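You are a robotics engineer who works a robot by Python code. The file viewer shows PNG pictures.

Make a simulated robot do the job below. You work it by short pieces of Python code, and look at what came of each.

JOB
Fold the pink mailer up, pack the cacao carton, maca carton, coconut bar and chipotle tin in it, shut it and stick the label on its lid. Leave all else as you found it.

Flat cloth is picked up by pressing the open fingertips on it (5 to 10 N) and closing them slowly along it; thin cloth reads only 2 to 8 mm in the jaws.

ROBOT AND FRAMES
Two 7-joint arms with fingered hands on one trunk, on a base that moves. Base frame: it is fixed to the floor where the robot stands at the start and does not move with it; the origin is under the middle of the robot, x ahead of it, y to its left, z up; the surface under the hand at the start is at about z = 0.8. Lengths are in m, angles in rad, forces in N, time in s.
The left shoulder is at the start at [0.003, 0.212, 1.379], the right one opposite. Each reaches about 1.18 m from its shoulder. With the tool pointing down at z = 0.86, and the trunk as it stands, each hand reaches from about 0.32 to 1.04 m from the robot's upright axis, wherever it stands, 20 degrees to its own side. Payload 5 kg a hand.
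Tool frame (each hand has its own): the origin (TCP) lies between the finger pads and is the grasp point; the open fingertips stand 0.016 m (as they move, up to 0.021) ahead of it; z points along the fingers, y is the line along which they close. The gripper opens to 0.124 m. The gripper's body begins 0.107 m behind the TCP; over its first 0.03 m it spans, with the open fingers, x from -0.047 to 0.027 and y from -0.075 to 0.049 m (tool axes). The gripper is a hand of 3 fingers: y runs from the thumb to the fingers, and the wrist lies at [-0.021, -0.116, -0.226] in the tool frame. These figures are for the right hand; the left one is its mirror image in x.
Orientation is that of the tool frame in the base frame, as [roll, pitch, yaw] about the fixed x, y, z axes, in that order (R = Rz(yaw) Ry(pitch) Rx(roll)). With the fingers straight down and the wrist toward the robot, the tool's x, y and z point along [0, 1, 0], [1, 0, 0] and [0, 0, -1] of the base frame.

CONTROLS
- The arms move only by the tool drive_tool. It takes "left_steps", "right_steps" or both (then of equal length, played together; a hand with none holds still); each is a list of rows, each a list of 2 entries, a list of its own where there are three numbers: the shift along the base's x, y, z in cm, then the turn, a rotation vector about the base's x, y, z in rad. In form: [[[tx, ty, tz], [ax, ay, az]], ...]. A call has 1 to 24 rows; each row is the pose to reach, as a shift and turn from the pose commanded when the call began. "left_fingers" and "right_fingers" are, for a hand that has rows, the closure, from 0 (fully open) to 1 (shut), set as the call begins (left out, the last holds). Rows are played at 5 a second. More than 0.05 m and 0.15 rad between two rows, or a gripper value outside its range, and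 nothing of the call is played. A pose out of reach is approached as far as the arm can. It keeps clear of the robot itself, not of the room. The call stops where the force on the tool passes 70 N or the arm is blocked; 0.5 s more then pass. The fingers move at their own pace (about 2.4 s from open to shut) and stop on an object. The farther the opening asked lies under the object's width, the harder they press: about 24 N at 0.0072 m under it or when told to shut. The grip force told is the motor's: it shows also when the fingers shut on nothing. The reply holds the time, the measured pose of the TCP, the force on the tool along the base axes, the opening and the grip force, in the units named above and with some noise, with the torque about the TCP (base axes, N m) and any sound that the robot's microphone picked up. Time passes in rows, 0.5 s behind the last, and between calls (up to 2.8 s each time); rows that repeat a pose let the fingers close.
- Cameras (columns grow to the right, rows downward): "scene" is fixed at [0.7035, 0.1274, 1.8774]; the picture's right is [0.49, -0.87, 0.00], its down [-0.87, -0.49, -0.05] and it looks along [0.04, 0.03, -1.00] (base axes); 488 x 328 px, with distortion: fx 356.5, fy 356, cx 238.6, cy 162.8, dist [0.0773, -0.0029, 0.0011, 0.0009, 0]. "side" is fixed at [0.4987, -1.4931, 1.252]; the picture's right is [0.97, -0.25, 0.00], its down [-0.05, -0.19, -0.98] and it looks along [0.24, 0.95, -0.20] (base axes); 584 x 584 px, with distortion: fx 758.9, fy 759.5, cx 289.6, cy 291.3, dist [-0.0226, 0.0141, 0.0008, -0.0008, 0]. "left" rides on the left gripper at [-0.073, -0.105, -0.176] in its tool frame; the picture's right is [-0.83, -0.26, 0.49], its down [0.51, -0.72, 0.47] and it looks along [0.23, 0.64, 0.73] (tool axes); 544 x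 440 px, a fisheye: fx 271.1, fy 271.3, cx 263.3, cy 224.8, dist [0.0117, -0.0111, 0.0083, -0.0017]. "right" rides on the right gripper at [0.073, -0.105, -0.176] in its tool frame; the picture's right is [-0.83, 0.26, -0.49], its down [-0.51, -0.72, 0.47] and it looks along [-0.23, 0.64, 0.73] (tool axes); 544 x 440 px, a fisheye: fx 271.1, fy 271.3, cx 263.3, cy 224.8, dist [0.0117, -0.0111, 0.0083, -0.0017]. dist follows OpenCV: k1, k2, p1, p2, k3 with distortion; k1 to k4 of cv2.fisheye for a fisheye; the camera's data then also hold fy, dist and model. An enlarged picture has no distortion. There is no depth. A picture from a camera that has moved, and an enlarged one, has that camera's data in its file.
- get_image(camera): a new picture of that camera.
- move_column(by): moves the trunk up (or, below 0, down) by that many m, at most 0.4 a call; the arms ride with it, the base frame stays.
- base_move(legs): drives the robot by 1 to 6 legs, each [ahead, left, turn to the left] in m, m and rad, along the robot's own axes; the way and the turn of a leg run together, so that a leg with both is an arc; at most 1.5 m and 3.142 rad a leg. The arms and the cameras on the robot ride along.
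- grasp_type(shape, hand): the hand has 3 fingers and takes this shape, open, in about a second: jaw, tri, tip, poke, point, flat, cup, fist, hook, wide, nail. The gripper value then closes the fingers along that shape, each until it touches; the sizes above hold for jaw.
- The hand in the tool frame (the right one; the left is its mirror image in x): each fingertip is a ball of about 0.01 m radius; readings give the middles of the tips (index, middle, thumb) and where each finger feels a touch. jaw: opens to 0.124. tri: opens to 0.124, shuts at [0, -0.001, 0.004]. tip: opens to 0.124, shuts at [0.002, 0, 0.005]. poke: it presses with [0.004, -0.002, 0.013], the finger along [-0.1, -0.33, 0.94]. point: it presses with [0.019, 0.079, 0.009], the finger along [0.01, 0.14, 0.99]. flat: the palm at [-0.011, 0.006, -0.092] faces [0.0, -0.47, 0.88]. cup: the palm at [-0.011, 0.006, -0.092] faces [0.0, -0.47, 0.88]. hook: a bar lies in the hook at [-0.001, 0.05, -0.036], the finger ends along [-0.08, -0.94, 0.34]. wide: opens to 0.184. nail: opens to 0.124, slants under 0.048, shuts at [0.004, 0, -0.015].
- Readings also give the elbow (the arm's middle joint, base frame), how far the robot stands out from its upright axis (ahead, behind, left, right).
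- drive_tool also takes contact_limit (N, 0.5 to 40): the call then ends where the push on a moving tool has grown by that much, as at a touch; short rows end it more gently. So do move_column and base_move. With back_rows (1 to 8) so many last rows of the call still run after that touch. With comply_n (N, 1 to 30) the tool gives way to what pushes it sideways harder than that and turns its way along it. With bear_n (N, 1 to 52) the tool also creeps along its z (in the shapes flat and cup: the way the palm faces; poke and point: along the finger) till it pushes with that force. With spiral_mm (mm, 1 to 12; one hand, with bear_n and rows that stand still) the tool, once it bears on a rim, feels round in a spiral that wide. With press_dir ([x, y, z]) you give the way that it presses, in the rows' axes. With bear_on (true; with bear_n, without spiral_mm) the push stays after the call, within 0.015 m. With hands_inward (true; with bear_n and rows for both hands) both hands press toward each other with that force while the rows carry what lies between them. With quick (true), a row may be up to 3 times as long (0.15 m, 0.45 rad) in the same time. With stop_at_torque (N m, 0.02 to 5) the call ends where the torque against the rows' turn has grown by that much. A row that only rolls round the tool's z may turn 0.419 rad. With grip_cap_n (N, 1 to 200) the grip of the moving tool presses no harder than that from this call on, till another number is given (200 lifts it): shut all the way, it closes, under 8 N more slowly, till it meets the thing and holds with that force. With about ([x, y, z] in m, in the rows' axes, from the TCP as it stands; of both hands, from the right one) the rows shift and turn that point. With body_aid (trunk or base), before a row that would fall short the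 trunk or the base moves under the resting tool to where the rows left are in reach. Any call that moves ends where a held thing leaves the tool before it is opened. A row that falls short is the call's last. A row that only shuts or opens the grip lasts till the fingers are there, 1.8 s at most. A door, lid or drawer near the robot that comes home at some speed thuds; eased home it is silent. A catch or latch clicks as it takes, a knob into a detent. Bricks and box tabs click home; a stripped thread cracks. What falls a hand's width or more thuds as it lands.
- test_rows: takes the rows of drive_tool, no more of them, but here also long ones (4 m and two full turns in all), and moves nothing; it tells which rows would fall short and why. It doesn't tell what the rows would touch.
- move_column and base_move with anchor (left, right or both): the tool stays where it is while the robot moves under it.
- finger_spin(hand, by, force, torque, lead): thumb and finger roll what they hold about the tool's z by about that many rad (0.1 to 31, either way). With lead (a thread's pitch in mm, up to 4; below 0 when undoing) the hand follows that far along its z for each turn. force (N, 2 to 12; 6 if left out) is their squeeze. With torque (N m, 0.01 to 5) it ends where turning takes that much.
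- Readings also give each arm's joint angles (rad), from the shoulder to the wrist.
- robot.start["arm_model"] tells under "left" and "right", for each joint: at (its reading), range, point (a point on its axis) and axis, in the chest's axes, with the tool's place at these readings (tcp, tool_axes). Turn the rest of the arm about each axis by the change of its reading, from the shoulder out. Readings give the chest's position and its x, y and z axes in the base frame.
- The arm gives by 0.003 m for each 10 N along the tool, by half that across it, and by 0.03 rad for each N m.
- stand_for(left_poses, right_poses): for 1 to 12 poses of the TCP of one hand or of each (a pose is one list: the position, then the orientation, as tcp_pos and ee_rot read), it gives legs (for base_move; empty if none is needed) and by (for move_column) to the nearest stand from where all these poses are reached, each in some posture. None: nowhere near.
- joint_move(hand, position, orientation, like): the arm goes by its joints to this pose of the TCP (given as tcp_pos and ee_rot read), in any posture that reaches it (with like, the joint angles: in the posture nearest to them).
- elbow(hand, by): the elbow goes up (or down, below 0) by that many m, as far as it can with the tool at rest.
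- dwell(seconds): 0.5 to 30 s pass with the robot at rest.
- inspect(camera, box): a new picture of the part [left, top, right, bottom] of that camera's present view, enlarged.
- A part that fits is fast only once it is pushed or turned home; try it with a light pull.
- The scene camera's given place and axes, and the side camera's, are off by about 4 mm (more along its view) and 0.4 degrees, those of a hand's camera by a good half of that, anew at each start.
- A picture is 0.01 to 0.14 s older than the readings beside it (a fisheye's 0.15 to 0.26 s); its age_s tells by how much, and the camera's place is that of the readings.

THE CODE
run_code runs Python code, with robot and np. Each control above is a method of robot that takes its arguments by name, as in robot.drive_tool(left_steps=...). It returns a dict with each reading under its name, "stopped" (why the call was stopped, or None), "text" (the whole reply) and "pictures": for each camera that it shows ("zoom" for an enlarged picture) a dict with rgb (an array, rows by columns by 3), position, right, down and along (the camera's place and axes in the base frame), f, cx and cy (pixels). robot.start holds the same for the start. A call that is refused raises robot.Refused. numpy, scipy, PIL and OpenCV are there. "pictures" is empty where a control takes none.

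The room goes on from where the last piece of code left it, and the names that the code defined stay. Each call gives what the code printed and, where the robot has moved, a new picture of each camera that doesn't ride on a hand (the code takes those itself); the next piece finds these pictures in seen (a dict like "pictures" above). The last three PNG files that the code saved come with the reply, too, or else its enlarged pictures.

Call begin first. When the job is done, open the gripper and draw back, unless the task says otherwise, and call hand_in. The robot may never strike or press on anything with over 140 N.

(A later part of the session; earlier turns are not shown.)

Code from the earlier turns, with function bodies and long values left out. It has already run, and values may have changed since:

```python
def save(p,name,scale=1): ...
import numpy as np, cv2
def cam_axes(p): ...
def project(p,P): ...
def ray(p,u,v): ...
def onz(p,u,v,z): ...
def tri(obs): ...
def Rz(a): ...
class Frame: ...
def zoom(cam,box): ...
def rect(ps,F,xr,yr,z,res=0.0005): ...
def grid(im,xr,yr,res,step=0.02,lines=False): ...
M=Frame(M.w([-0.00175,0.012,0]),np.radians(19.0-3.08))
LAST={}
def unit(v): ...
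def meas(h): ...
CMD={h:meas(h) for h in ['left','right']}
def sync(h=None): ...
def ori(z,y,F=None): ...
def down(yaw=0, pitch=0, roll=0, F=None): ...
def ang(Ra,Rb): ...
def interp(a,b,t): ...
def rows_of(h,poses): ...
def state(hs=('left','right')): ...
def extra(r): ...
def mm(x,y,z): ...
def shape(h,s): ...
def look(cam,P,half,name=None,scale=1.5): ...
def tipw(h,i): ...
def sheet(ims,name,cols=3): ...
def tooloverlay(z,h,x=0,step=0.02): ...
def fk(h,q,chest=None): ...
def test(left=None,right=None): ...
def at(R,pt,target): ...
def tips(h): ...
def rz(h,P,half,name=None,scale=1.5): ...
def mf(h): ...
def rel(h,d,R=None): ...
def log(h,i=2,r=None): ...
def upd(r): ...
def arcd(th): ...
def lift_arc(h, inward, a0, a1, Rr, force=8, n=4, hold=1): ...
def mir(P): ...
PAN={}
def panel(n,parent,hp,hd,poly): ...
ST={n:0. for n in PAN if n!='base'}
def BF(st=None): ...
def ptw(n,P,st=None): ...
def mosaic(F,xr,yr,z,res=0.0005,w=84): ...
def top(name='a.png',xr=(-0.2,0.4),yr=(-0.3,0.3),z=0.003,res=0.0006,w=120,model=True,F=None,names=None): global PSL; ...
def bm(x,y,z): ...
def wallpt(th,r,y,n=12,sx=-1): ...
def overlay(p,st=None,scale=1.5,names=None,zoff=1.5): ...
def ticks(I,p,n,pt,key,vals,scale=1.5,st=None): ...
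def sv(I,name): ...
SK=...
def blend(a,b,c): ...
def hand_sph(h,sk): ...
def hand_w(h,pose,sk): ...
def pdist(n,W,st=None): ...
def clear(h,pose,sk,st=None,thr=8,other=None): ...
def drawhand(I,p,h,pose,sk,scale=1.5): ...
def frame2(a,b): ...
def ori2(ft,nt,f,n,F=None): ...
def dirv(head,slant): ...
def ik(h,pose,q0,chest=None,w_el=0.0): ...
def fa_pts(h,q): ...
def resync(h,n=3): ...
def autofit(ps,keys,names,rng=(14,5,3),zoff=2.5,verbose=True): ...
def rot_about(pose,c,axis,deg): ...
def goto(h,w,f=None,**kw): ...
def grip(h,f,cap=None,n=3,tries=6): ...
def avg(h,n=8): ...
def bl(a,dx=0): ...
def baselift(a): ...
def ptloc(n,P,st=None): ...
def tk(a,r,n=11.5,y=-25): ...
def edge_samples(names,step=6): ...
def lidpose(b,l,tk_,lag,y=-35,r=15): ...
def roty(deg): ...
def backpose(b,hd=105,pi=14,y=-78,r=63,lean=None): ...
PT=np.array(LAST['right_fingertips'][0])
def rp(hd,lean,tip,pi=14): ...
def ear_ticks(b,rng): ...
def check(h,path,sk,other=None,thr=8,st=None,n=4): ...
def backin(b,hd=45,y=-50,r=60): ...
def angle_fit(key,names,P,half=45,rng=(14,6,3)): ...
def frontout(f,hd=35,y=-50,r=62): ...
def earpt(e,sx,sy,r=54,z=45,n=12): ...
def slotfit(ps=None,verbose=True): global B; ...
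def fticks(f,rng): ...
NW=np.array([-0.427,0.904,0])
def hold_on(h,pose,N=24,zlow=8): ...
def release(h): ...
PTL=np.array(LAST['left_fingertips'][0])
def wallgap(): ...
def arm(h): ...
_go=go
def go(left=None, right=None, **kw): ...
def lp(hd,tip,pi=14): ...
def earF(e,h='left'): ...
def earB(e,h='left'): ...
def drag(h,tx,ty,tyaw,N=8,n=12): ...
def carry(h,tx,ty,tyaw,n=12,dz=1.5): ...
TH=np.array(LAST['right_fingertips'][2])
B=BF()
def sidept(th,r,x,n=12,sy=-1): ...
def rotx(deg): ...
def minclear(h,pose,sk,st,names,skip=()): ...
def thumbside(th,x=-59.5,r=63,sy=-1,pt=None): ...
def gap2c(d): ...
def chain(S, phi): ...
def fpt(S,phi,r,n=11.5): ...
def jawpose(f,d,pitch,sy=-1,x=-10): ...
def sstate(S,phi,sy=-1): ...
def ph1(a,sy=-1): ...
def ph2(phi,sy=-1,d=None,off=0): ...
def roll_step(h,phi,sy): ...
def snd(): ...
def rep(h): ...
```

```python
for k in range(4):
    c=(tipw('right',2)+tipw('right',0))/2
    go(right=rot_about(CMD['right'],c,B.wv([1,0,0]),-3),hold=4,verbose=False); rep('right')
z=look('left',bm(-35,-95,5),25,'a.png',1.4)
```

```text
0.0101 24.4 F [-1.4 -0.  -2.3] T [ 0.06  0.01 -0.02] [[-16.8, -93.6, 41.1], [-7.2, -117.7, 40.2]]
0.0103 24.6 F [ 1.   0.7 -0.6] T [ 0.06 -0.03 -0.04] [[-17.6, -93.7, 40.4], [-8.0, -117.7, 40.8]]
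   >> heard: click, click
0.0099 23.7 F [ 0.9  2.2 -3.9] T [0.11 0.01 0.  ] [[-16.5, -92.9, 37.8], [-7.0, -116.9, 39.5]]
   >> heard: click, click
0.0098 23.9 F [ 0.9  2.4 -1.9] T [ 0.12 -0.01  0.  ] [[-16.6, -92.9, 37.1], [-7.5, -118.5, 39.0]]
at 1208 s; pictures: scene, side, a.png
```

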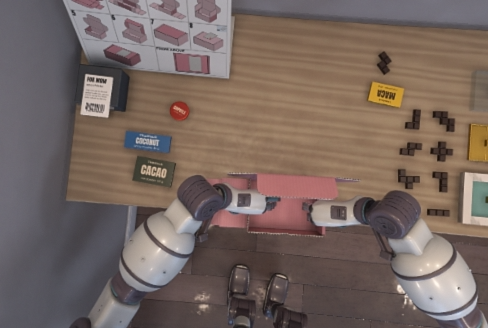

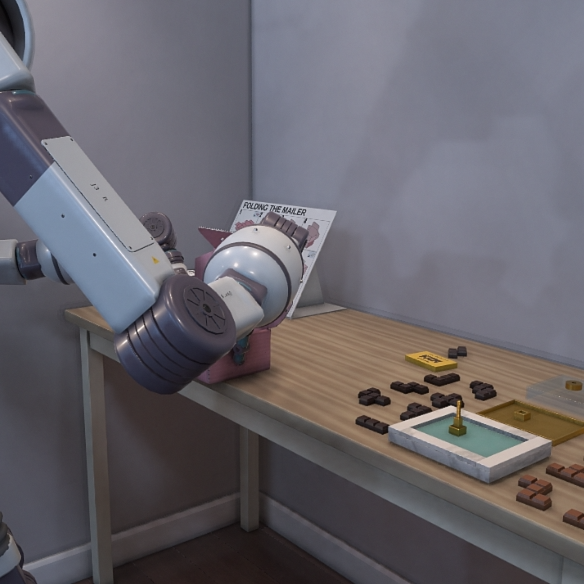

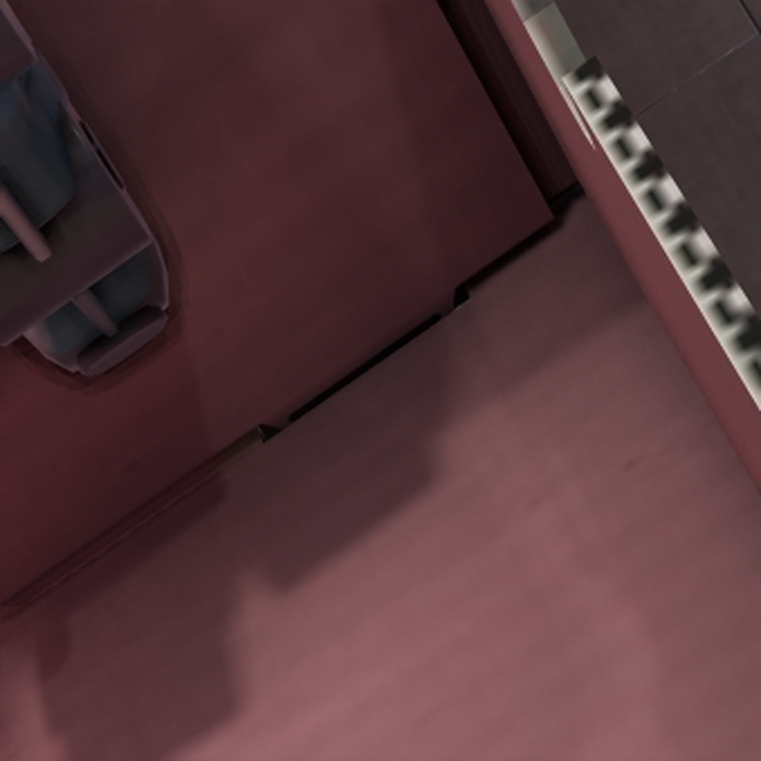

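```python
upd(robot.dwell(seconds=4)); rep('right')
go(right=(None,None),rf=0.75,hold=4,verbose=False); rep('right')
go(right=(None,None),rf=0.6,hold=4,verbose=False); rep('right')
I1=look('left',bm(-35,-95,5),25)
path=[(bm(-20,-104,100),down(90,0,F=B)),(bm(-60,-200,140),down(70,5,F=B))]; check('right',path,blend('jaw0','jaw1',0.55)); goto('right',path); snd()
I2=look('left',bm(0,-95,30),60); I3=overlay(look('scene',bm(0,-80,60),40),scale=1.15,names=['SR','IR','F','B'])
sheet([I1,I2,I3],'a.png',3)
```

```text
0.0092 23.8 F [ 0.8  2.7 -2.5] T [0.13 0.04 0.03] [[-15.5, -94.2, 37.7], [-7.3, -117.3, 40.6]]
   >> heard: click, click
0.0332 0.1 F [ 0.1  0.2 -0.5] T [-0.01  0.02  0.  ] [[-11.7, -83.6, 43.3], [-4.0, -134.2, 47.0]]
0.0487 0.0 F [ 0.1 -0.1  0. ] T [0.01 0.03 0.01] [[-12.7, -74.6, 38.4], [-5.1, -145.3, 43.1]]
clear: [[], []]
at 1228 s; pictures: scene, side, a.png
```

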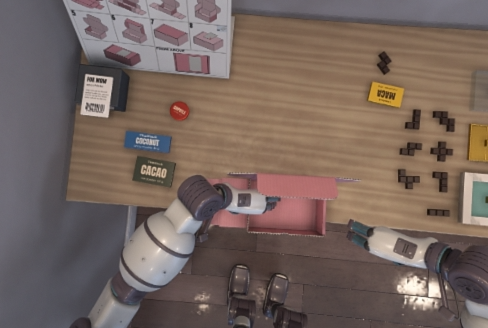

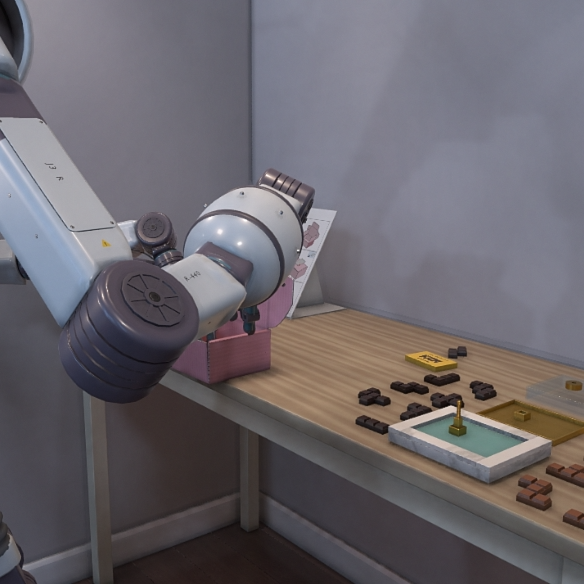

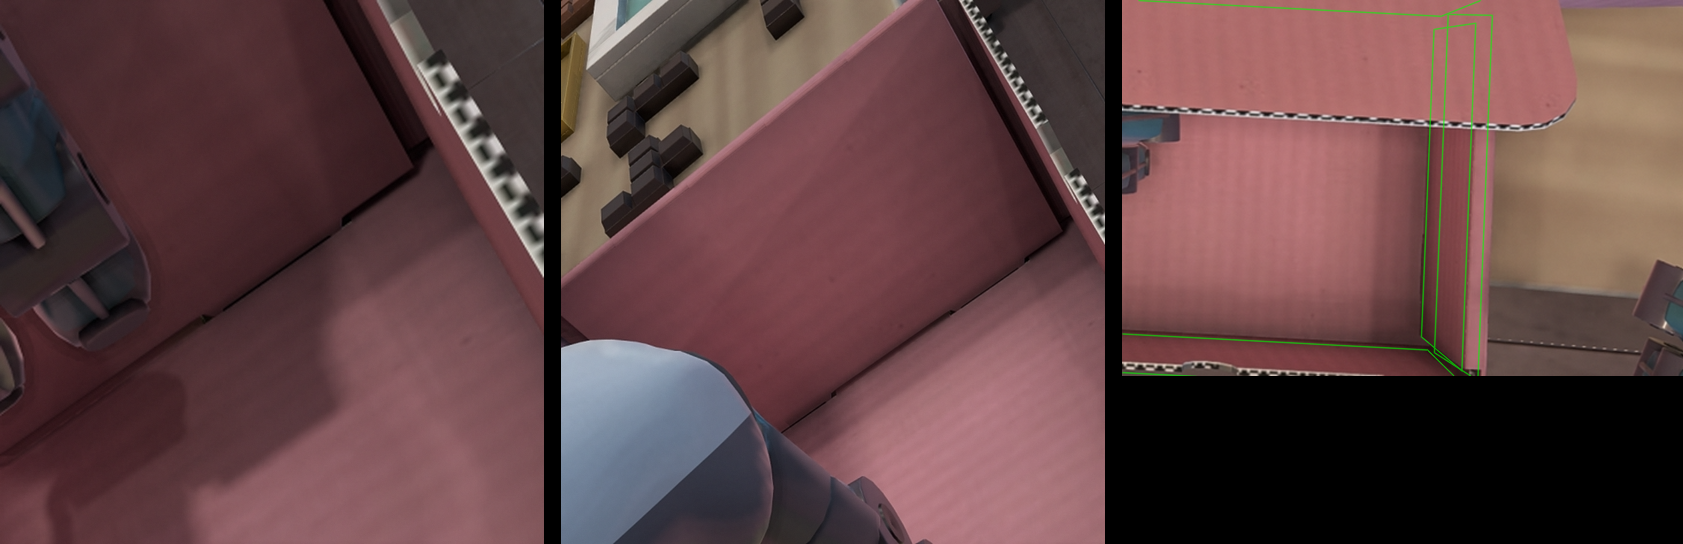

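```python
ims=[robot.get_image(camera=c)['pictures'][c] for c in ('scene','side','left','right')]
sheet(ims,'a.png',2)
print({k:(v['poly'] if 'poly' in v else None) for k,v in PAN.items()}); print(list(SK.keys()))
```

```text
{'base': [(-71.5, -108), (71.5, -108), (71.5, 108), (-71.5, 108)], 'F': [(-71.5, -105), (-149, -105), (-149, 105), (-71.5, 105)], 'B': [(71.5, -105), (149.5, -105), (149.5, 105), (71.5, 105)], 'lid': [(149.5, -97), (288.5, -97), (288.5, 97), (149.5, 97)], 'tuck': [(288.5, -92), (340, -92), (354, -86), (360.5, -71), (360.5, 71), (354, 86), (340, 92), (288.5, 92)], 'eFL': [(-75, 105), (-75, 168), (-79, 172), (-131, 172), (-144.5, 147), (-147, 105)], 'eBL': [(75, 105), (75, 168), (79, 172), (131, 172), (144.5, 147), (147, 105)], 'SL': [(-72.5, 108), (-72.5, 186.5), (72.5, 186.5), (72.5, 108)], 'TL': [(-69, 186.5), (-69, 193), (69, 193), (69, 186.5)], 'IL': [(-69, 193), (-65.7, 268.5), (65.7, 268.5), (69, 193)], 'dL': [(152, 97), (155, 112), (164, 129), (182, 147), (211, 165.5), (258, 165.5), (282, 97)], 'eFR': [(-75, -105), (-75, -168), (-79, -172), (-131, -172), (-144.5, -147), (-147, -105)], 'eBR': [(75, -105), (75, -168), (79, -172), (131, -172), (144.5, -147), (147, -105)], 'SR': [(-72.5, -108), (-72.5, -186.5), (72.5, -186.5), (72.5, -108)], 'TR': [(-69, -186.5), (-69, -193), (69, -193), (69, -186.5)], 'IR': [(-69, -193), (-65.7, -268.5), (65.7, -268.5), (69, -193)], 'dR': [(152, -97), (155, -112), (164, -129), (182, -147), (211, -165.5), (258, -165.5), (282, -97)]}
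['flat', 'point', 'poke', 'fist', 'hook', 'jaw0', 'jaw1', 'nail.55', 'nail1', 'tip0', 'tip1']
at 1232 s; pictures: a.png
```

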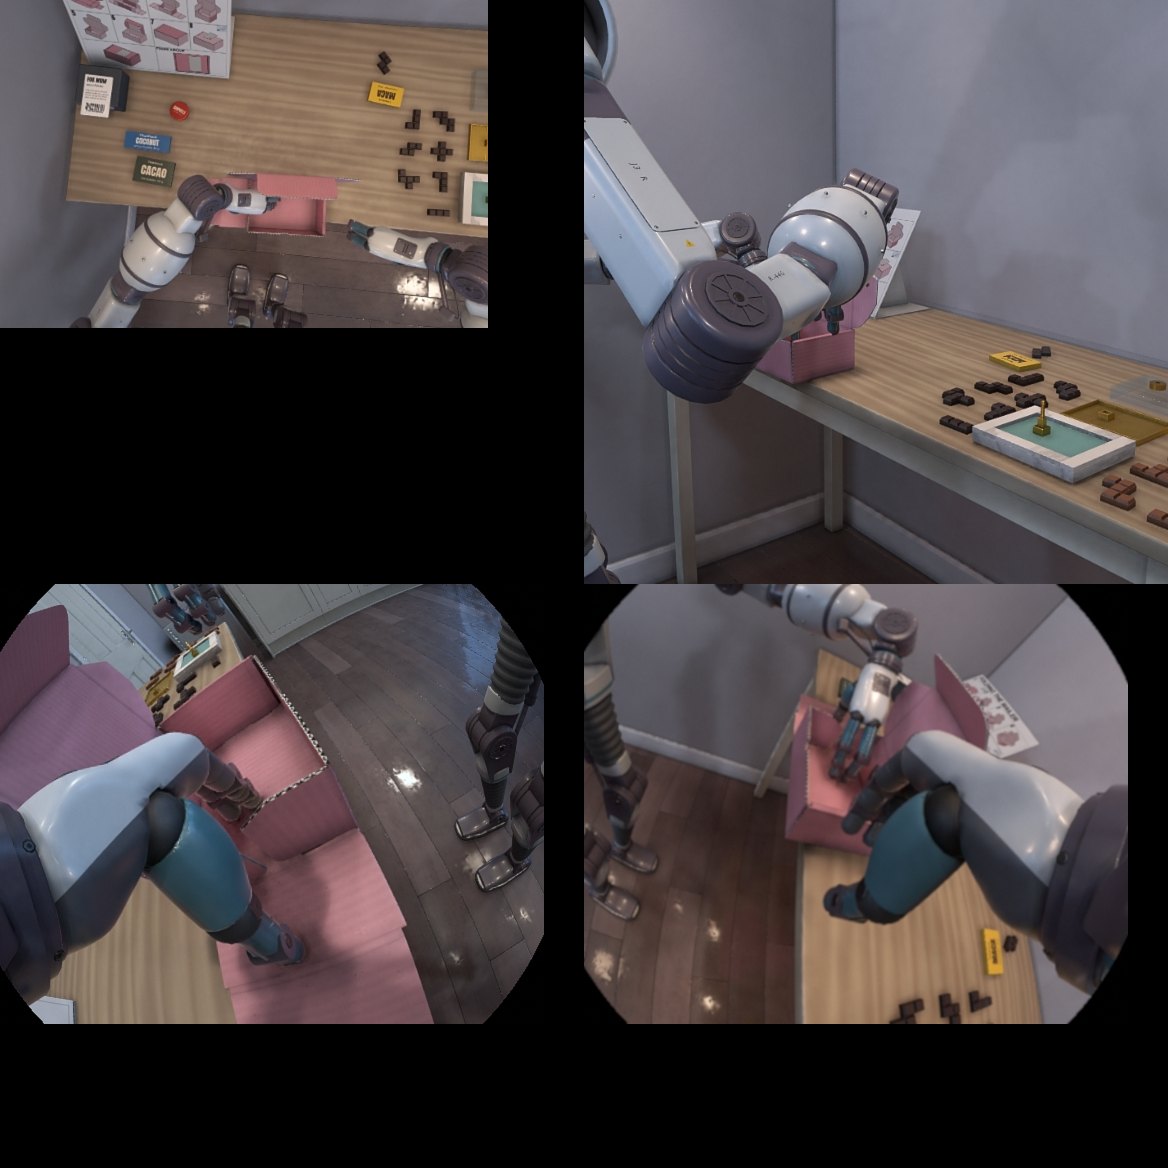

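```python
print(TH,PT,PTL)
release('left')
print('wall',wallgap())
P=CMD['left']; path=[rel('left',[0,0,95])]
check('left',path,'jaw0')
go(left=path,step=0.02)
resync('left')
ims=[robot.get_image(camera=c)['pictures'][c] for c in ('scene','side','left','right')]
sheet([overlay(p,scale=1.3) for p in ims],'a.png',2)
```

```text
[ 0.0028 -0.0363 -0.0136] [ 0.0185  0.078  -0.0008] [-0.019   0.076   0.0001]
wall 129.22314869919742
clear: [[]]
  > stops so far: 1
left M [-161.9  105.1   62.7] err [ 0.   2.  -2.1] 0.009 F [ 0.2 -0.7  0.6] w 0.1224 g 0.1 q [ 0.23  0.63 -0.3   1.99  1.14 -1.4  -0.84]
  > stops so far: 1
left M [-163.7  104.4  108.8] err [-1.7  1.4 -3.5] 0.009 F [0.7 0.6 0.5] w 0.1224 g 0.0 q [ 0.27  0.64 -0.28  2.05  1.18 -1.47 -0.77]
at 1242 s; pictures: scene, side, a.png
```

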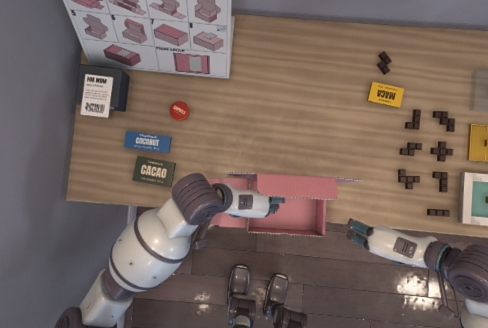

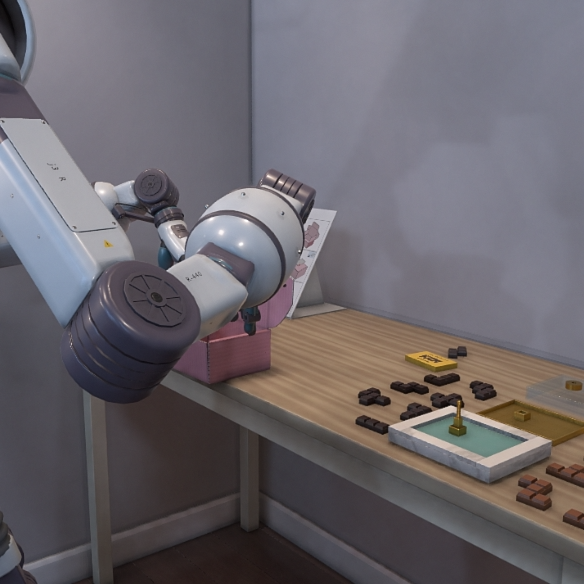

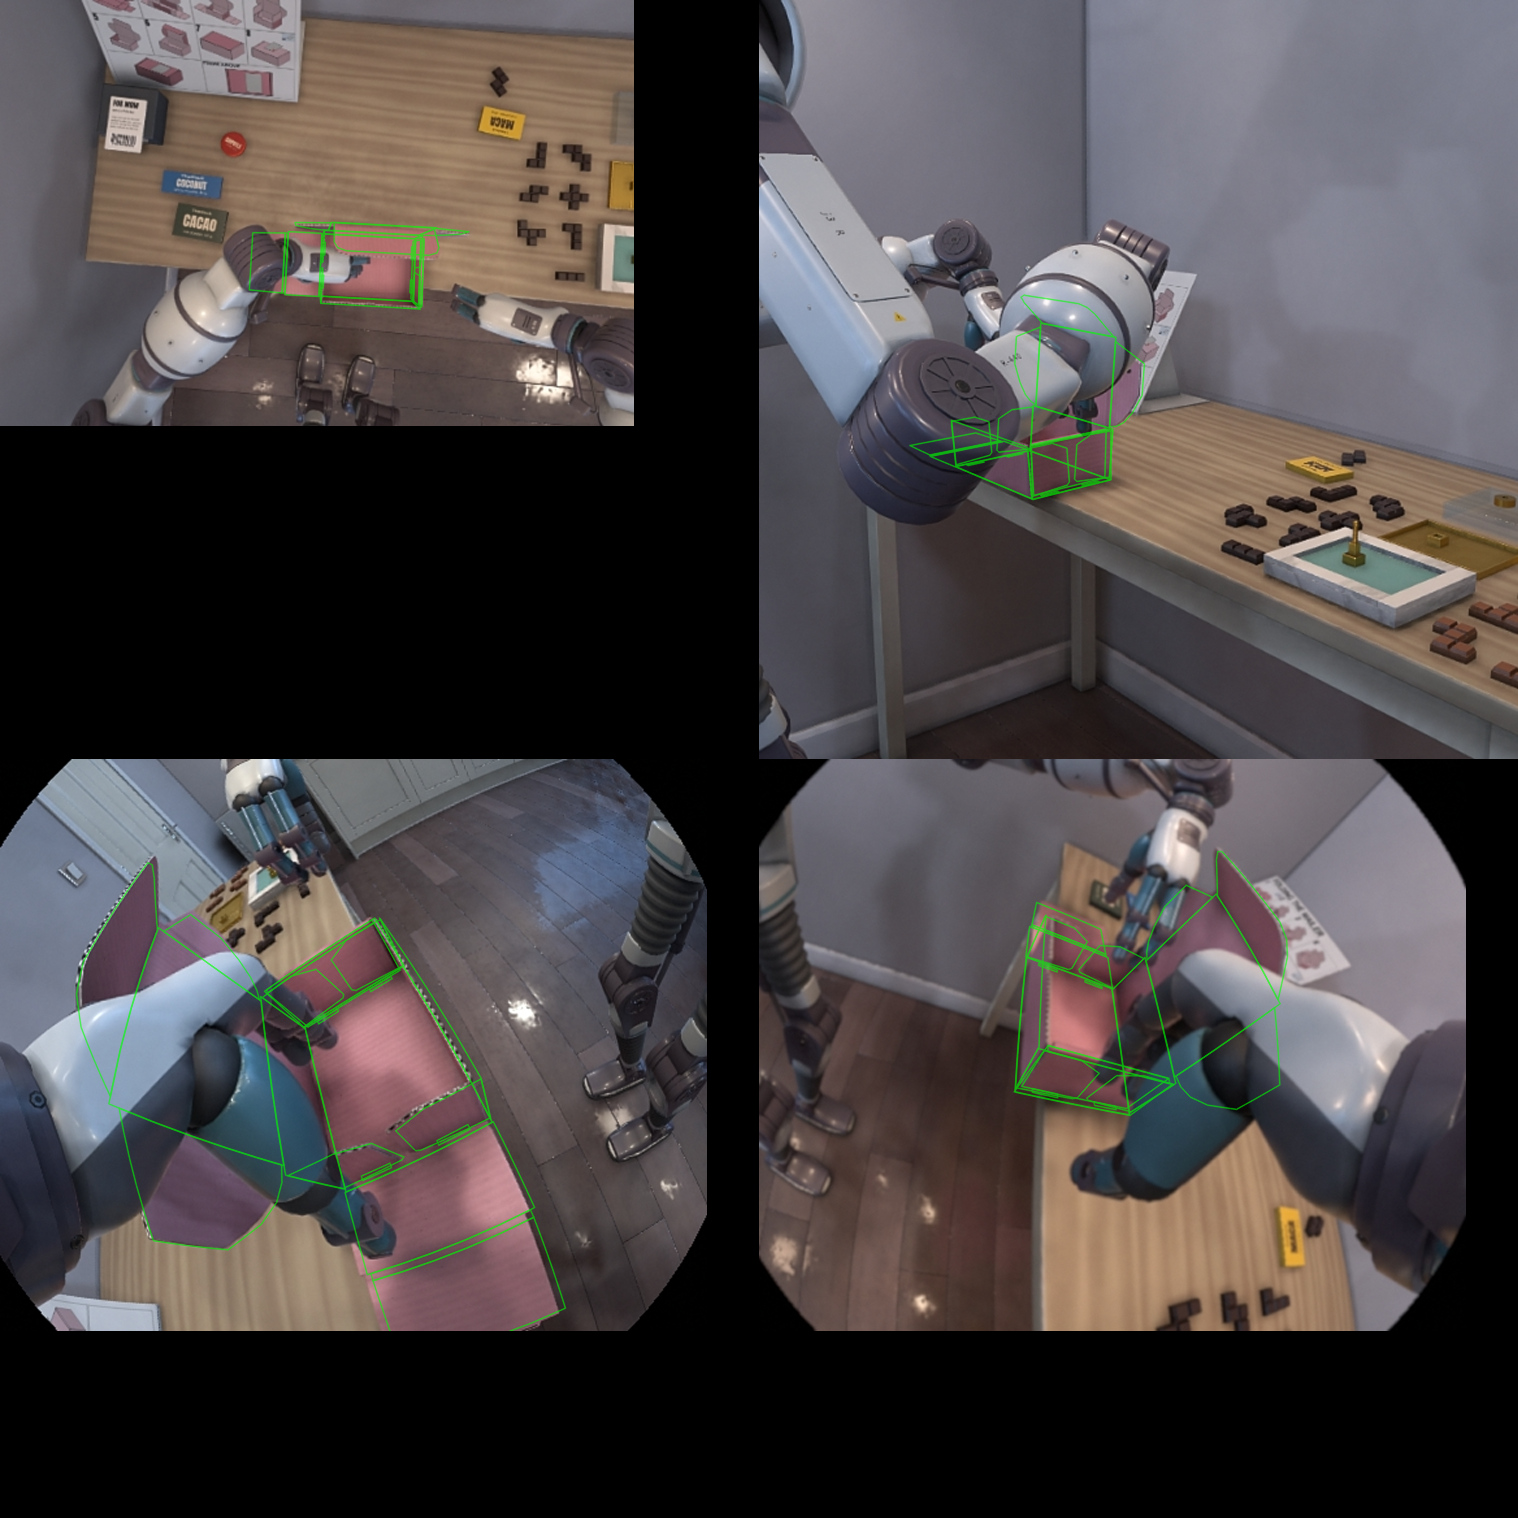

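```python
THL=np.array([-TH[0],TH[1],TH[2]])
HR=(bm(10,-100,10),down(88,0,F=B))
pathR=[(bm(-40,-170,140),down(80,0,F=B)),(bm(10,-100,120),down(88,0,F=B)),(bm(10,-100,34),down(88,0,F=B))]
check('right',pathR,'jaw0'); test(right=pathR)
P0=thumbside(-4,x=-98,sy=1,pt=THL)
pathL=[(bm(-40,150,130),down(-70,5,F=B)),(P0[0]+[0,0,0.10]+B.wv([-0.02,0,0]),P0[1]),P0,thumbside(-4,sy=1,pt=THL)]+[thumbside(t,sy=1,pt=THL) for t in (10,30,45,60,75,95)]
test(left=pathL)
check('left',pathL[:4],'nail.55')
for t in (0,20,45,60,75,90):
    print(t,clear('left',thumbside(t,sy=1,pt=THL),'nail.55',sstate(t,0,1),other=('right',HR,'jaw0')))
q=LAST['left_joint angles']
for P in pathL:
    r=ik('left',P,q); print(r if not isinstance(r,tuple) else [np.round(x,3) for x in r]); q=r[0] if isinstance(r,tuple) else r
    p,R_,pts,axs=fk('left',q); print('   gap',((0.35-max(NW@pts[3],NW@pts[5])-0.08)*1000).round(0),'elbow M',(M.l(pts[3])*1000).round(0),'wrist M',(M.l(pts[5])*1000).round(0))
```

```text
clear: [[], [], [['table:m3 20']]]
every row is in reach
right fingertips at the last pose, as now bent (base frame): [[0.737, -0.078, 0.83], [0.759, -0.068, 0.83], [0.774, -0.139, 0.831]]
every row is in reach
left fingertips at the last pose, as now bent (base frame): [[0.703, 0.015, 0.866], [0.709, 0.034, 0.881], [0.575, 0.079, 0.848]]
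clear: [[], [], [['table:t2 15'], ['table:t2 -10'], ['table:t2 -35']], [['table:t2 -35'], ['table:t2 -35'], ['table:t2 -35'], ['SL:t2 7', 'table:t2 -35']]]
0 ['SL:t3 5', 'table:t2 -30']
20 ['SL:t3 5', 'table:t2 -10']
45 ['SL:t3 5', 'table:t2 18']
60 ['eFL:i3 7', 'SL:t3 5']
75 ['eFL:m2 8', 'SL:t3 5', 'IL:m2 7']
90 ['eFL:t3 8', 'SL:t3 4', 'TL:m2 7', 'IL:m3 5']
[array([-0.03 ,  0.628, -0.004,  2.27 ,  1.092, -1.37 , -0.567]), np.float64(0.0), np.float64(0.0), array([-660.115,  418.296,  191.113]), array([-272.55 ,  267.892,  344.489])]
   gap 96.0 elbow M [-660.  418.  191.] wrist M [-273.  268.  344.]
[array([-0.568, -0.077,  0.214,  2.401,  0.726, -0.605, -0.686]), np.float64(0.0), np.float64(0.0), array([-912.73 ,  106.918,  186.347]), array([-480.608,  200.442,  216.344])]
   gap 340.0 elbow M [-913.  107.  186.] wrist M [-481.  200.  216.]
[array([-0.53 ,  0.032,  0.136,  2.153,  0.837, -0.38 , -0.781]), np.float64(0.0), np.float64(0.0), array([-897.56 ,  156.73 ,  175.544]), array([-460.947,  204.084,  116.341])]
   gap 316.0 elbow M [-898.  157.  176.] wrist M [-461.  204.  116.]
[array([-0.44 ,  0.019,  0.157,  2.112,  0.803, -0.436, -0.755]), np.float64(0.0), np.float64(0.0), array([-860.56 ,  151.218,  153.943]), array([-423.094,  211.115,  116.34 ])]
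   gap 327.0 elbow M [-861.  151.  154.] wrist M [-423.  211.  116.]
[array([-0.462,  0.027,  0.14 ,  2.142,  0.791, -0.377, -0.796]), np.float64(0.0), np.float64(0.0), array([-869.774,  154.614,  158.985]), array([-430.873,  205.139,  124.477])]
   gap 322.0 elbow M [-870.  155.  159.] wrist M [-431.  205.  124.]
[array([-0.473, -0.032,  0.128,  2.199,  0.663, -0.375, -0.868]), np.float64(0.0), np.float64(0.0), array([-874.457,  125.835,  161.387]), array([-435.351,  182.996,  144.209])]
   gap 350.0 elbow M [-874.  126.  161.] wrist M [-435.  183.  144.]
[array([-0.461, -0.134,  0.125,  2.248,  0.493, -0.448, -0.925]), np.float64(0.0), np.float64(0.0), array([-867.221,   77.047,  161.571]), array([-431.38 ,  157.059,  165.8  ])]
   gap 391.0 elbow M [-867.   77.  162.] wrist M [-431.  157.  166.]
[array([-0.448, -0.2  ,  0.097,  2.284,  0.342, -0.52 , -0.989]), np.float64(0.0), np.float64(0.0), array([-858.463,   44.86 ,  162.774]), array([-424.613,  132.318,  185.178])]
   gap 417.0 elbow M [-858.   45.  163.] wrist M [-425.  132.  185.]
[array([-0.418, -0.229,  0.047,  2.313,  0.183, -0.653, -1.063]), np.float64(0.0), np.float64(0.0), array([-844.35 ,   29.385,  159.331]), array([-411.095,  109.06 ,  207.461])]
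   gap 442.0 elbow M [-844.   29.  159.] wrist M [-411.  109.  207.]
[array([-0.366, -0.233, -0.009,  2.329,  0.076, -0.844, -1.115]), np.float64(0.0), np.float64(0.0), array([-821.627,   26.058,  149.837]), array([-390.512,   88.733,  230.971])]
   gap 457.0 elbow M [-822.   26.  150.] wrist M [-391.   89.  231.]
at 1242 s; pictures: scene, side
```

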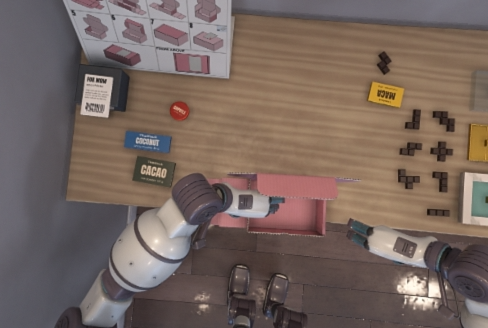

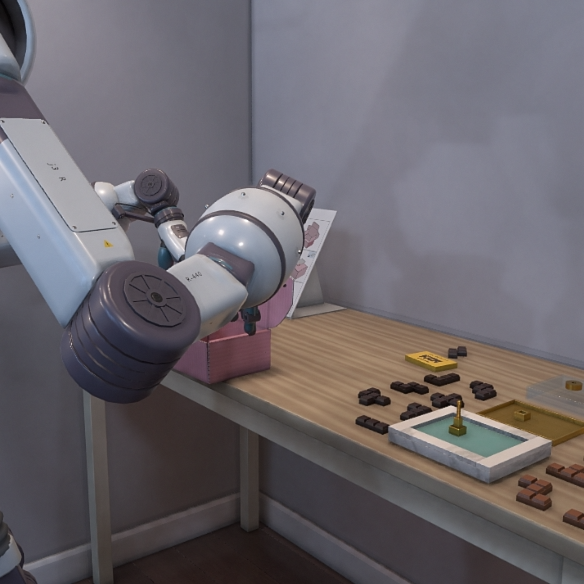

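```python
go(left=pathL[:1]); shape('left','nail'); resync('left')
go(left=pathL[1:2],lf=0.58); grip('left',0.58)
print('wall',wallgap())
grip('right',0.0)
resync('right')
go(right=pathR[:2])
hold_on('right',HR,N=28)
print(B.l(tipw('right',0))*1000,B.l(tipw('right',1))*1000,B.l(tipw('right',2))*1000)
ims=[robot.get_image(camera=c)['pictures'][c] for c in ('scene','side','left','right')]
sheet([overlay(p,scale=1.3) for p in ims],'a.png',2)
```

```text
> stops so far: 1
left M [-192.5  119.9  119.2] err [ 0.5 -2.7 -0.4] 0.002 F [-0.1 -0.4  0.3] w 0.1224 g 0.0 q [ 0.13  0.68 -0.17  2.17  1.15 -1.39 -0.65]
  > stops so far: 1
left M [-222.8  139.9  128.8] err [-0.3 -0.9 -1.2] 0.003 F [ 0.3  0.6 -0.2] w 0.1224 g 0.0 q [-0.03  0.68 -0.03  2.27  1.11 -1.32 -0.55]
  > stops so far: 1
left nail [[-0.0002, 0.0699, 0.0028], [0.0134, -0.004, -0.0542], [0.0004, -0.0712, 0.0024]] 0.1223
  > stops so far: 1
left M [-228.8  139.7  122.1] err [ 1.2 -1.  -1.3] 0.004 F [-0.9  0.2  0.4] w 0.0944 g 0.0 q [-0.16  0.62  0.04  2.33  1.01 -1.2  -0.51]
  > stops so far: 1
left M [-236.6  141.4  118.6] err [0.3 0.2 1.1] 0.004 F [-0.2  0.2  0.7] w 0.0536 g 0.1 q [-0.27  0.52  0.11  2.37  0.9  -1.09 -0.49]
  > stops so far: 1
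left M [-244.4  141.   112.9] err [-0.4 -0.6  1.2] 0.003 F [-0.3  0.3 -0.4] w 0.0514 g 0.1 q [-0.37  0.41  0.14  2.4   0.81 -0.96 -0.48]
  > stops so far: 1
left M [-258.5  142.9  101. ] err [-0.3  0.5  1. ] 0.007 F [-0.3 -0.5  0. ] w 0.0514 g 0.0 q [-0.53  0.2   0.15  2.42  0.63 -0.66 -0.43]
  > stops so far: 1
left M [-265.6  143.6   94. ] err [-0.5  0.8 -0.2] 0.008 F [-1.2  0.3 -0.9] w 0.0514 g 0.0 q [-0.61  0.15  0.11  2.4   0.48 -0.46 -0.31]
left grip 0.0514 0.0 [[-0.0033, 0.0366, -0.0122], [0.0131, -0.0043, -0.0575], [-0.0026, -0.0375, -0.0132]] None
wall 260.65026554223107
right grip 0.1168 0.0 [[0.0086, 0.0705, 0.0038], [-0.016, 0.0705, 0.0049], [0.0, -0.0723, 0.002]] None
  > stops so far: 1
right M [-128.6  -94.9  120.5] err [-1.   0.9  0.5] 0.009 F [-0.5 -0.9  0.5] w 0.1168 g 0.1 q [ 0.66  0.53 -0.74  1.88  1.26 -1.46 -0.82]
right tips M [[-146.8, -25.1, 14.7], [-123.8, -19.5, 13.0], [-116.9, -164.2, 10.7]]
[None, [-0.0103, 0.0748, 0.0159], [0.0049, -0.0792, 0.0106]]
[  4.1501 -26.8855  14.7466] [ 27.7167 -25.62    13.0402] [   8.086  -169.1053   10.6837]
at 1278 s; pictures: scene, side, a.png
```

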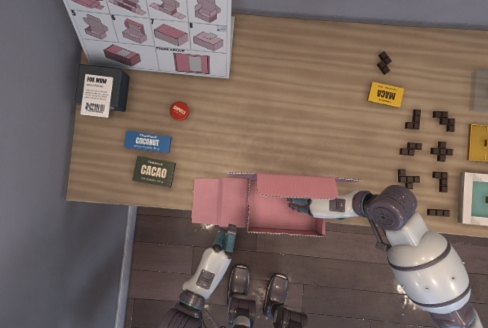

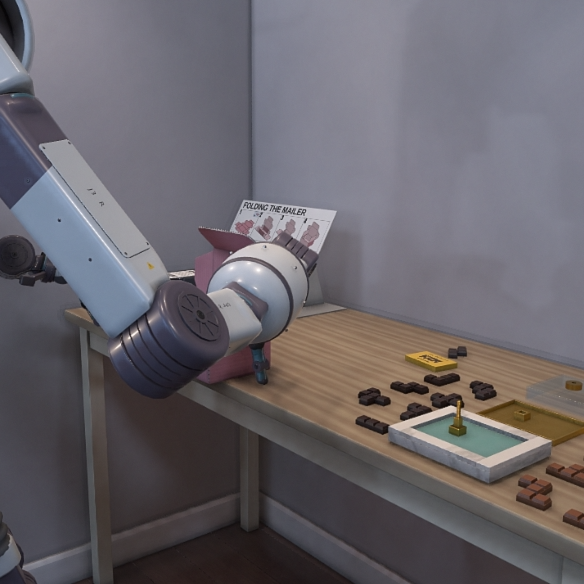

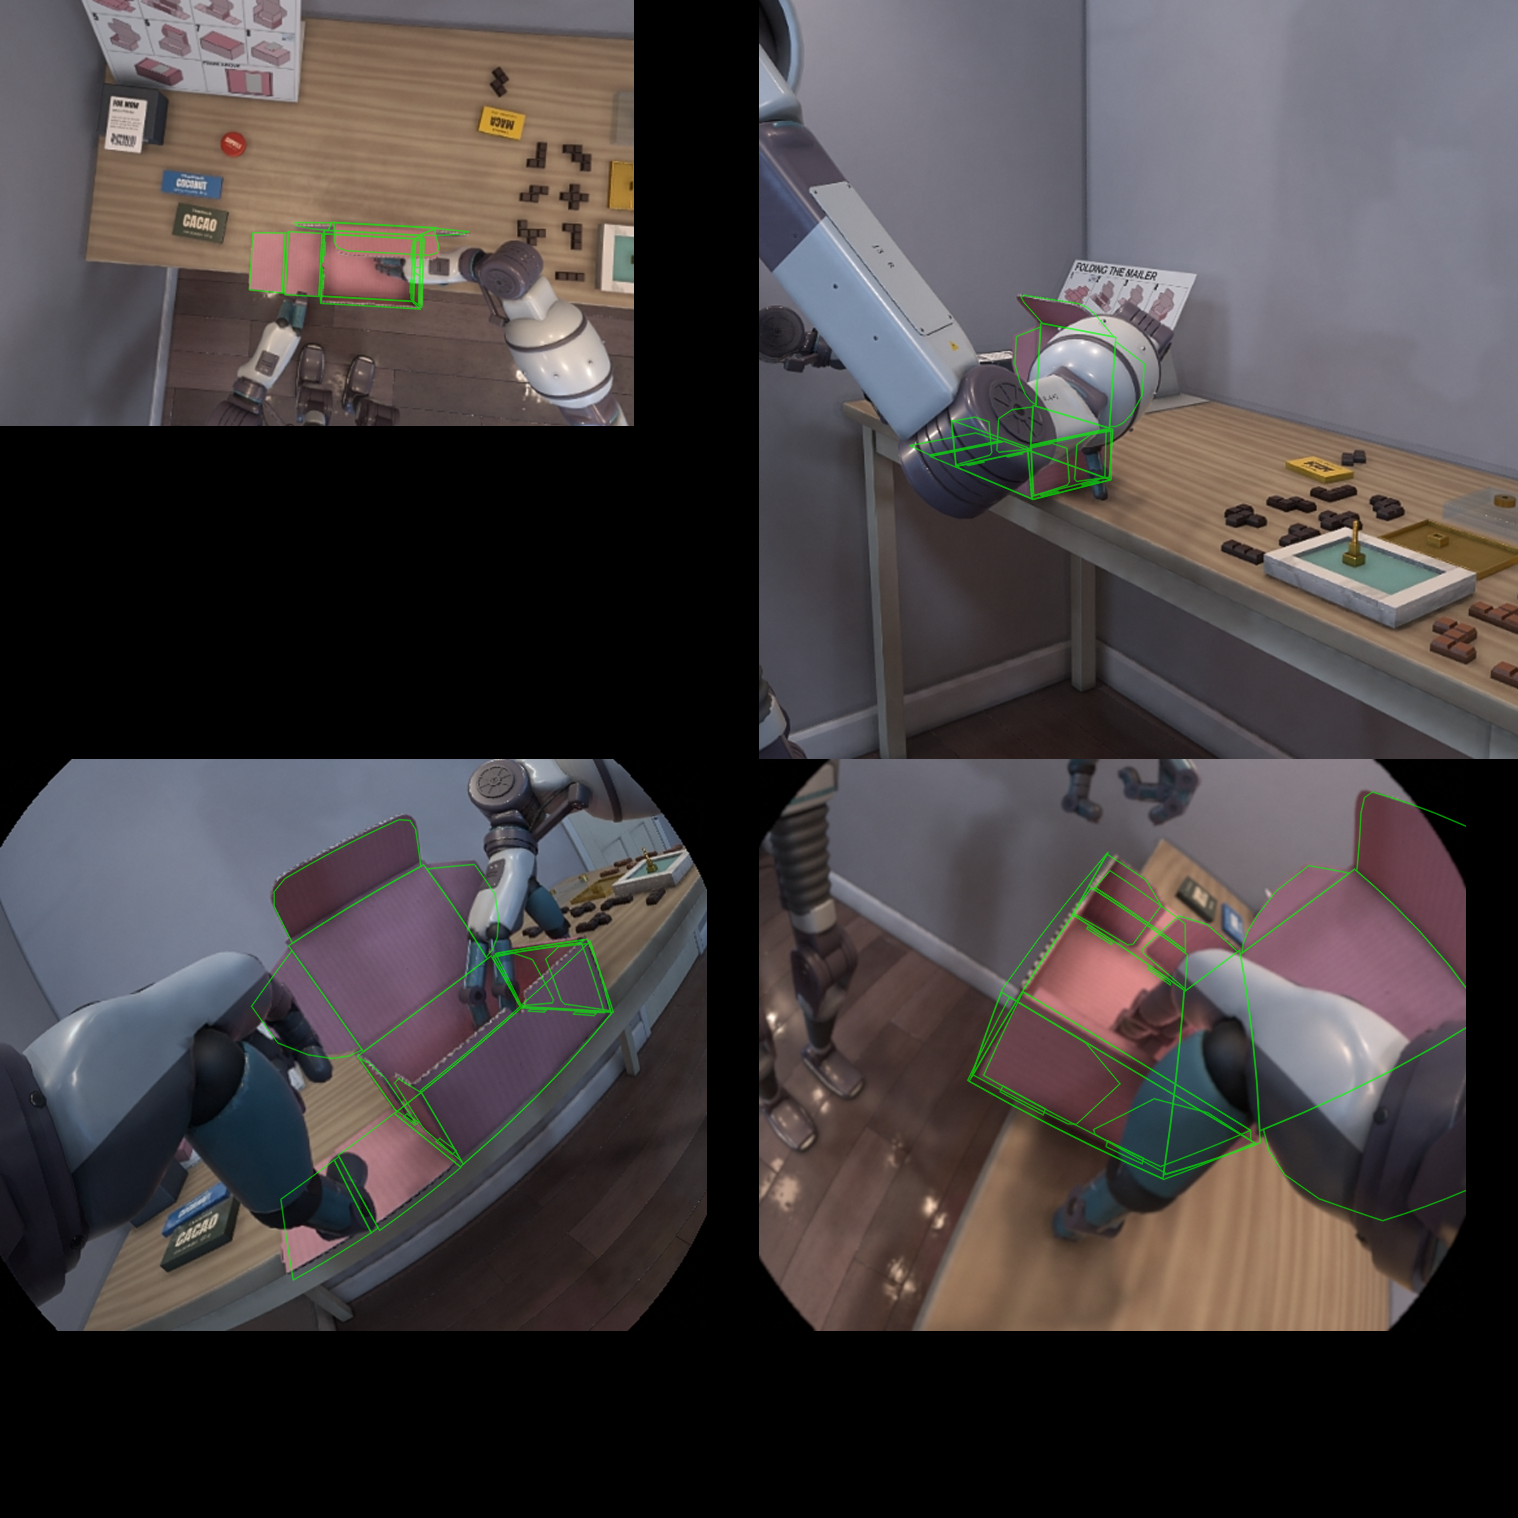

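```python
release('right')
HR=(bm(10,-100,10),down(88,-3.5,-2,F=B))
hold_on('right',HR,N=28)
print(B.l(tipw('right',0))*1000,B.l(tipw('right',1))*1000,B.l(tipw('right',2))*1000)
resync('left')
THL=np.array(LAST['left_fingertips'][2]); print(THL)
P0=thumbside(-4,x=-98,sy=1,pt=THL)
goto('left',P0); log('left')
print(B.l(tipw('left',2))*1000,B.l(tipw('left',0))*1000)
z=look('left',bm(-72,171,0),70)
z2=look('scene',bm(-40,171,0),50)
sheet([overlay(z,scale=1.3),overlay(z2,scale=1.3)],'a.png',2)
```

```text
right tips M [[-145.6, -25.8, 14.3], [-122.5, -22.2, 13.8], [-115.8, -165.1, 16.4]]
[None, [-0.0099, 0.0746, 0.0151], None]
[  5.1159 -27.7965  14.2955] [ 28.5569 -28.4644  13.8437] [   9.0475 -170.2054   16.3931]
[-0.0026 -0.0375 -0.0132]
tip [-284.   150.7  -15. ] cmd-meas [ 0.8 -0.8  0.3] F [ 0.1 -0.  -0.7] touch None 
[-98.637  171.0138 -15.0308] [-40.5898 148.9145  25.3974]
at 1303 s; pictures: scene, side, a.png
```

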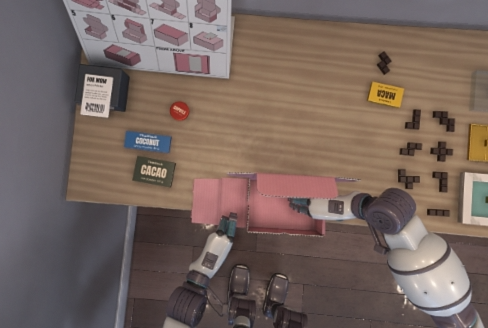

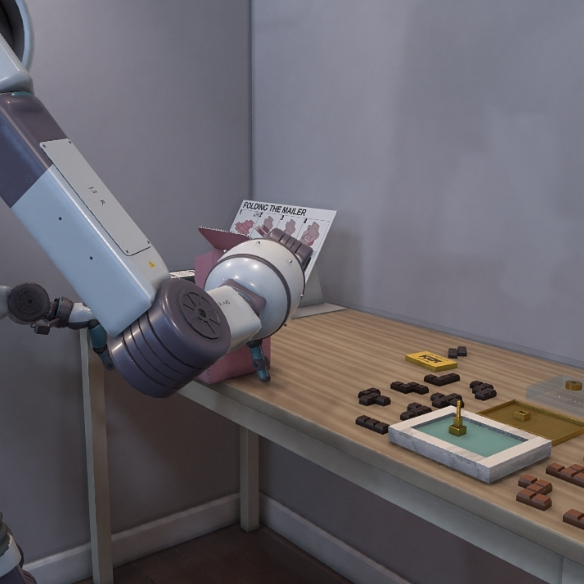

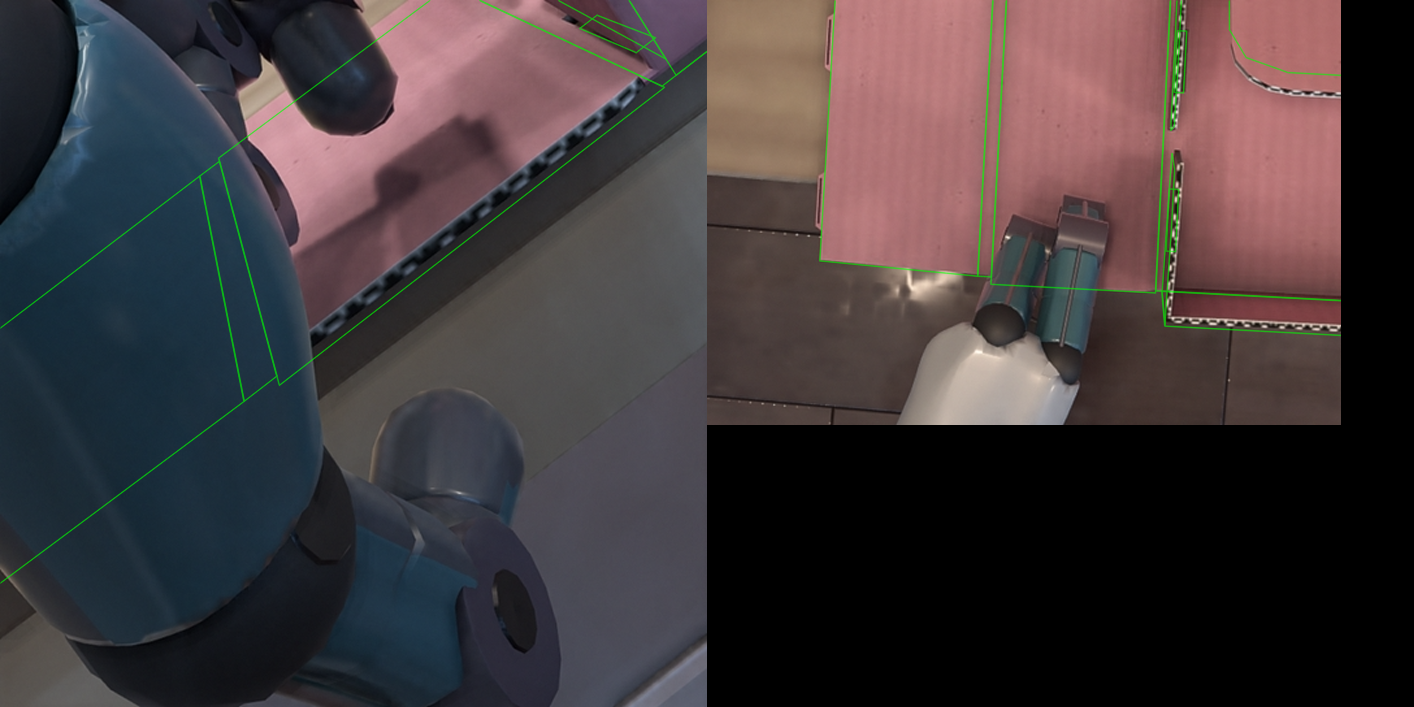

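```python
r=go(left=thumbside(-4,x=-58.5,sy=1,pt=THL),step=0.006,contact_limit=5,verbose=False); log('left')
if not r['stopped']:
  for grp in ((0,5,10),(15,20,25,30),(37,45),(52,60)):
    r=_go(left=[thumbside(t,x=-58.5,sy=1,pt=THL) for t in grp],step=0.004,astep=0.05,hold=2,verbose=False); print(grp[-1],end=' '); log('left')
    if r['stopped'] or np.linalg.norm(mf('left'))>12: break
  ST['SL']=grp[-1]
ims=[robot.get_image(camera=c)['pictures'][c] for c in ('left','right')]+[look('scene',bm(0,130,40),70)]
sheet([overlay(p,scale=1.3) for p in ims],'a.png',2)
```

```text
tip [-244.8  156.1  -13.5] cmd-meas [ 0.5  1.  -1.2] F [-0.4  0.7 -0.1] touch None 
10 tip [-245.4  158.7    0.1] cmd-meas [0.6 0.5 0.8] F [ 0.5 -0.7 -1.1] touch [None, None, [-0.003, -0.0308, -0.0202]] 
30 tip [-243.8  156.    22.5] cmd-meas [-0.3 -0.4  0.2] F [ 0.6 -0.1 -2. ] touch [None, None, [-0.0045, -0.0295, -0.0198]] 
45 tip [-242.5  147.7   35.3] cmd-meas [ 0.  -0.5  2.1] F [ 0.2  1.5 -1.8] touch [None, None, [-0.0052, -0.0298, -0.0197]] 
60 tip [-239.5  138.7   49.4] cmd-meas [ 0.4 -0.5  1.3] F [ 0.3  1.6 -0.6] touch [None, None, [-0.0045, -0.0298, -0.0179]]
at 1318 s; pictures: scene, side, a.png
```

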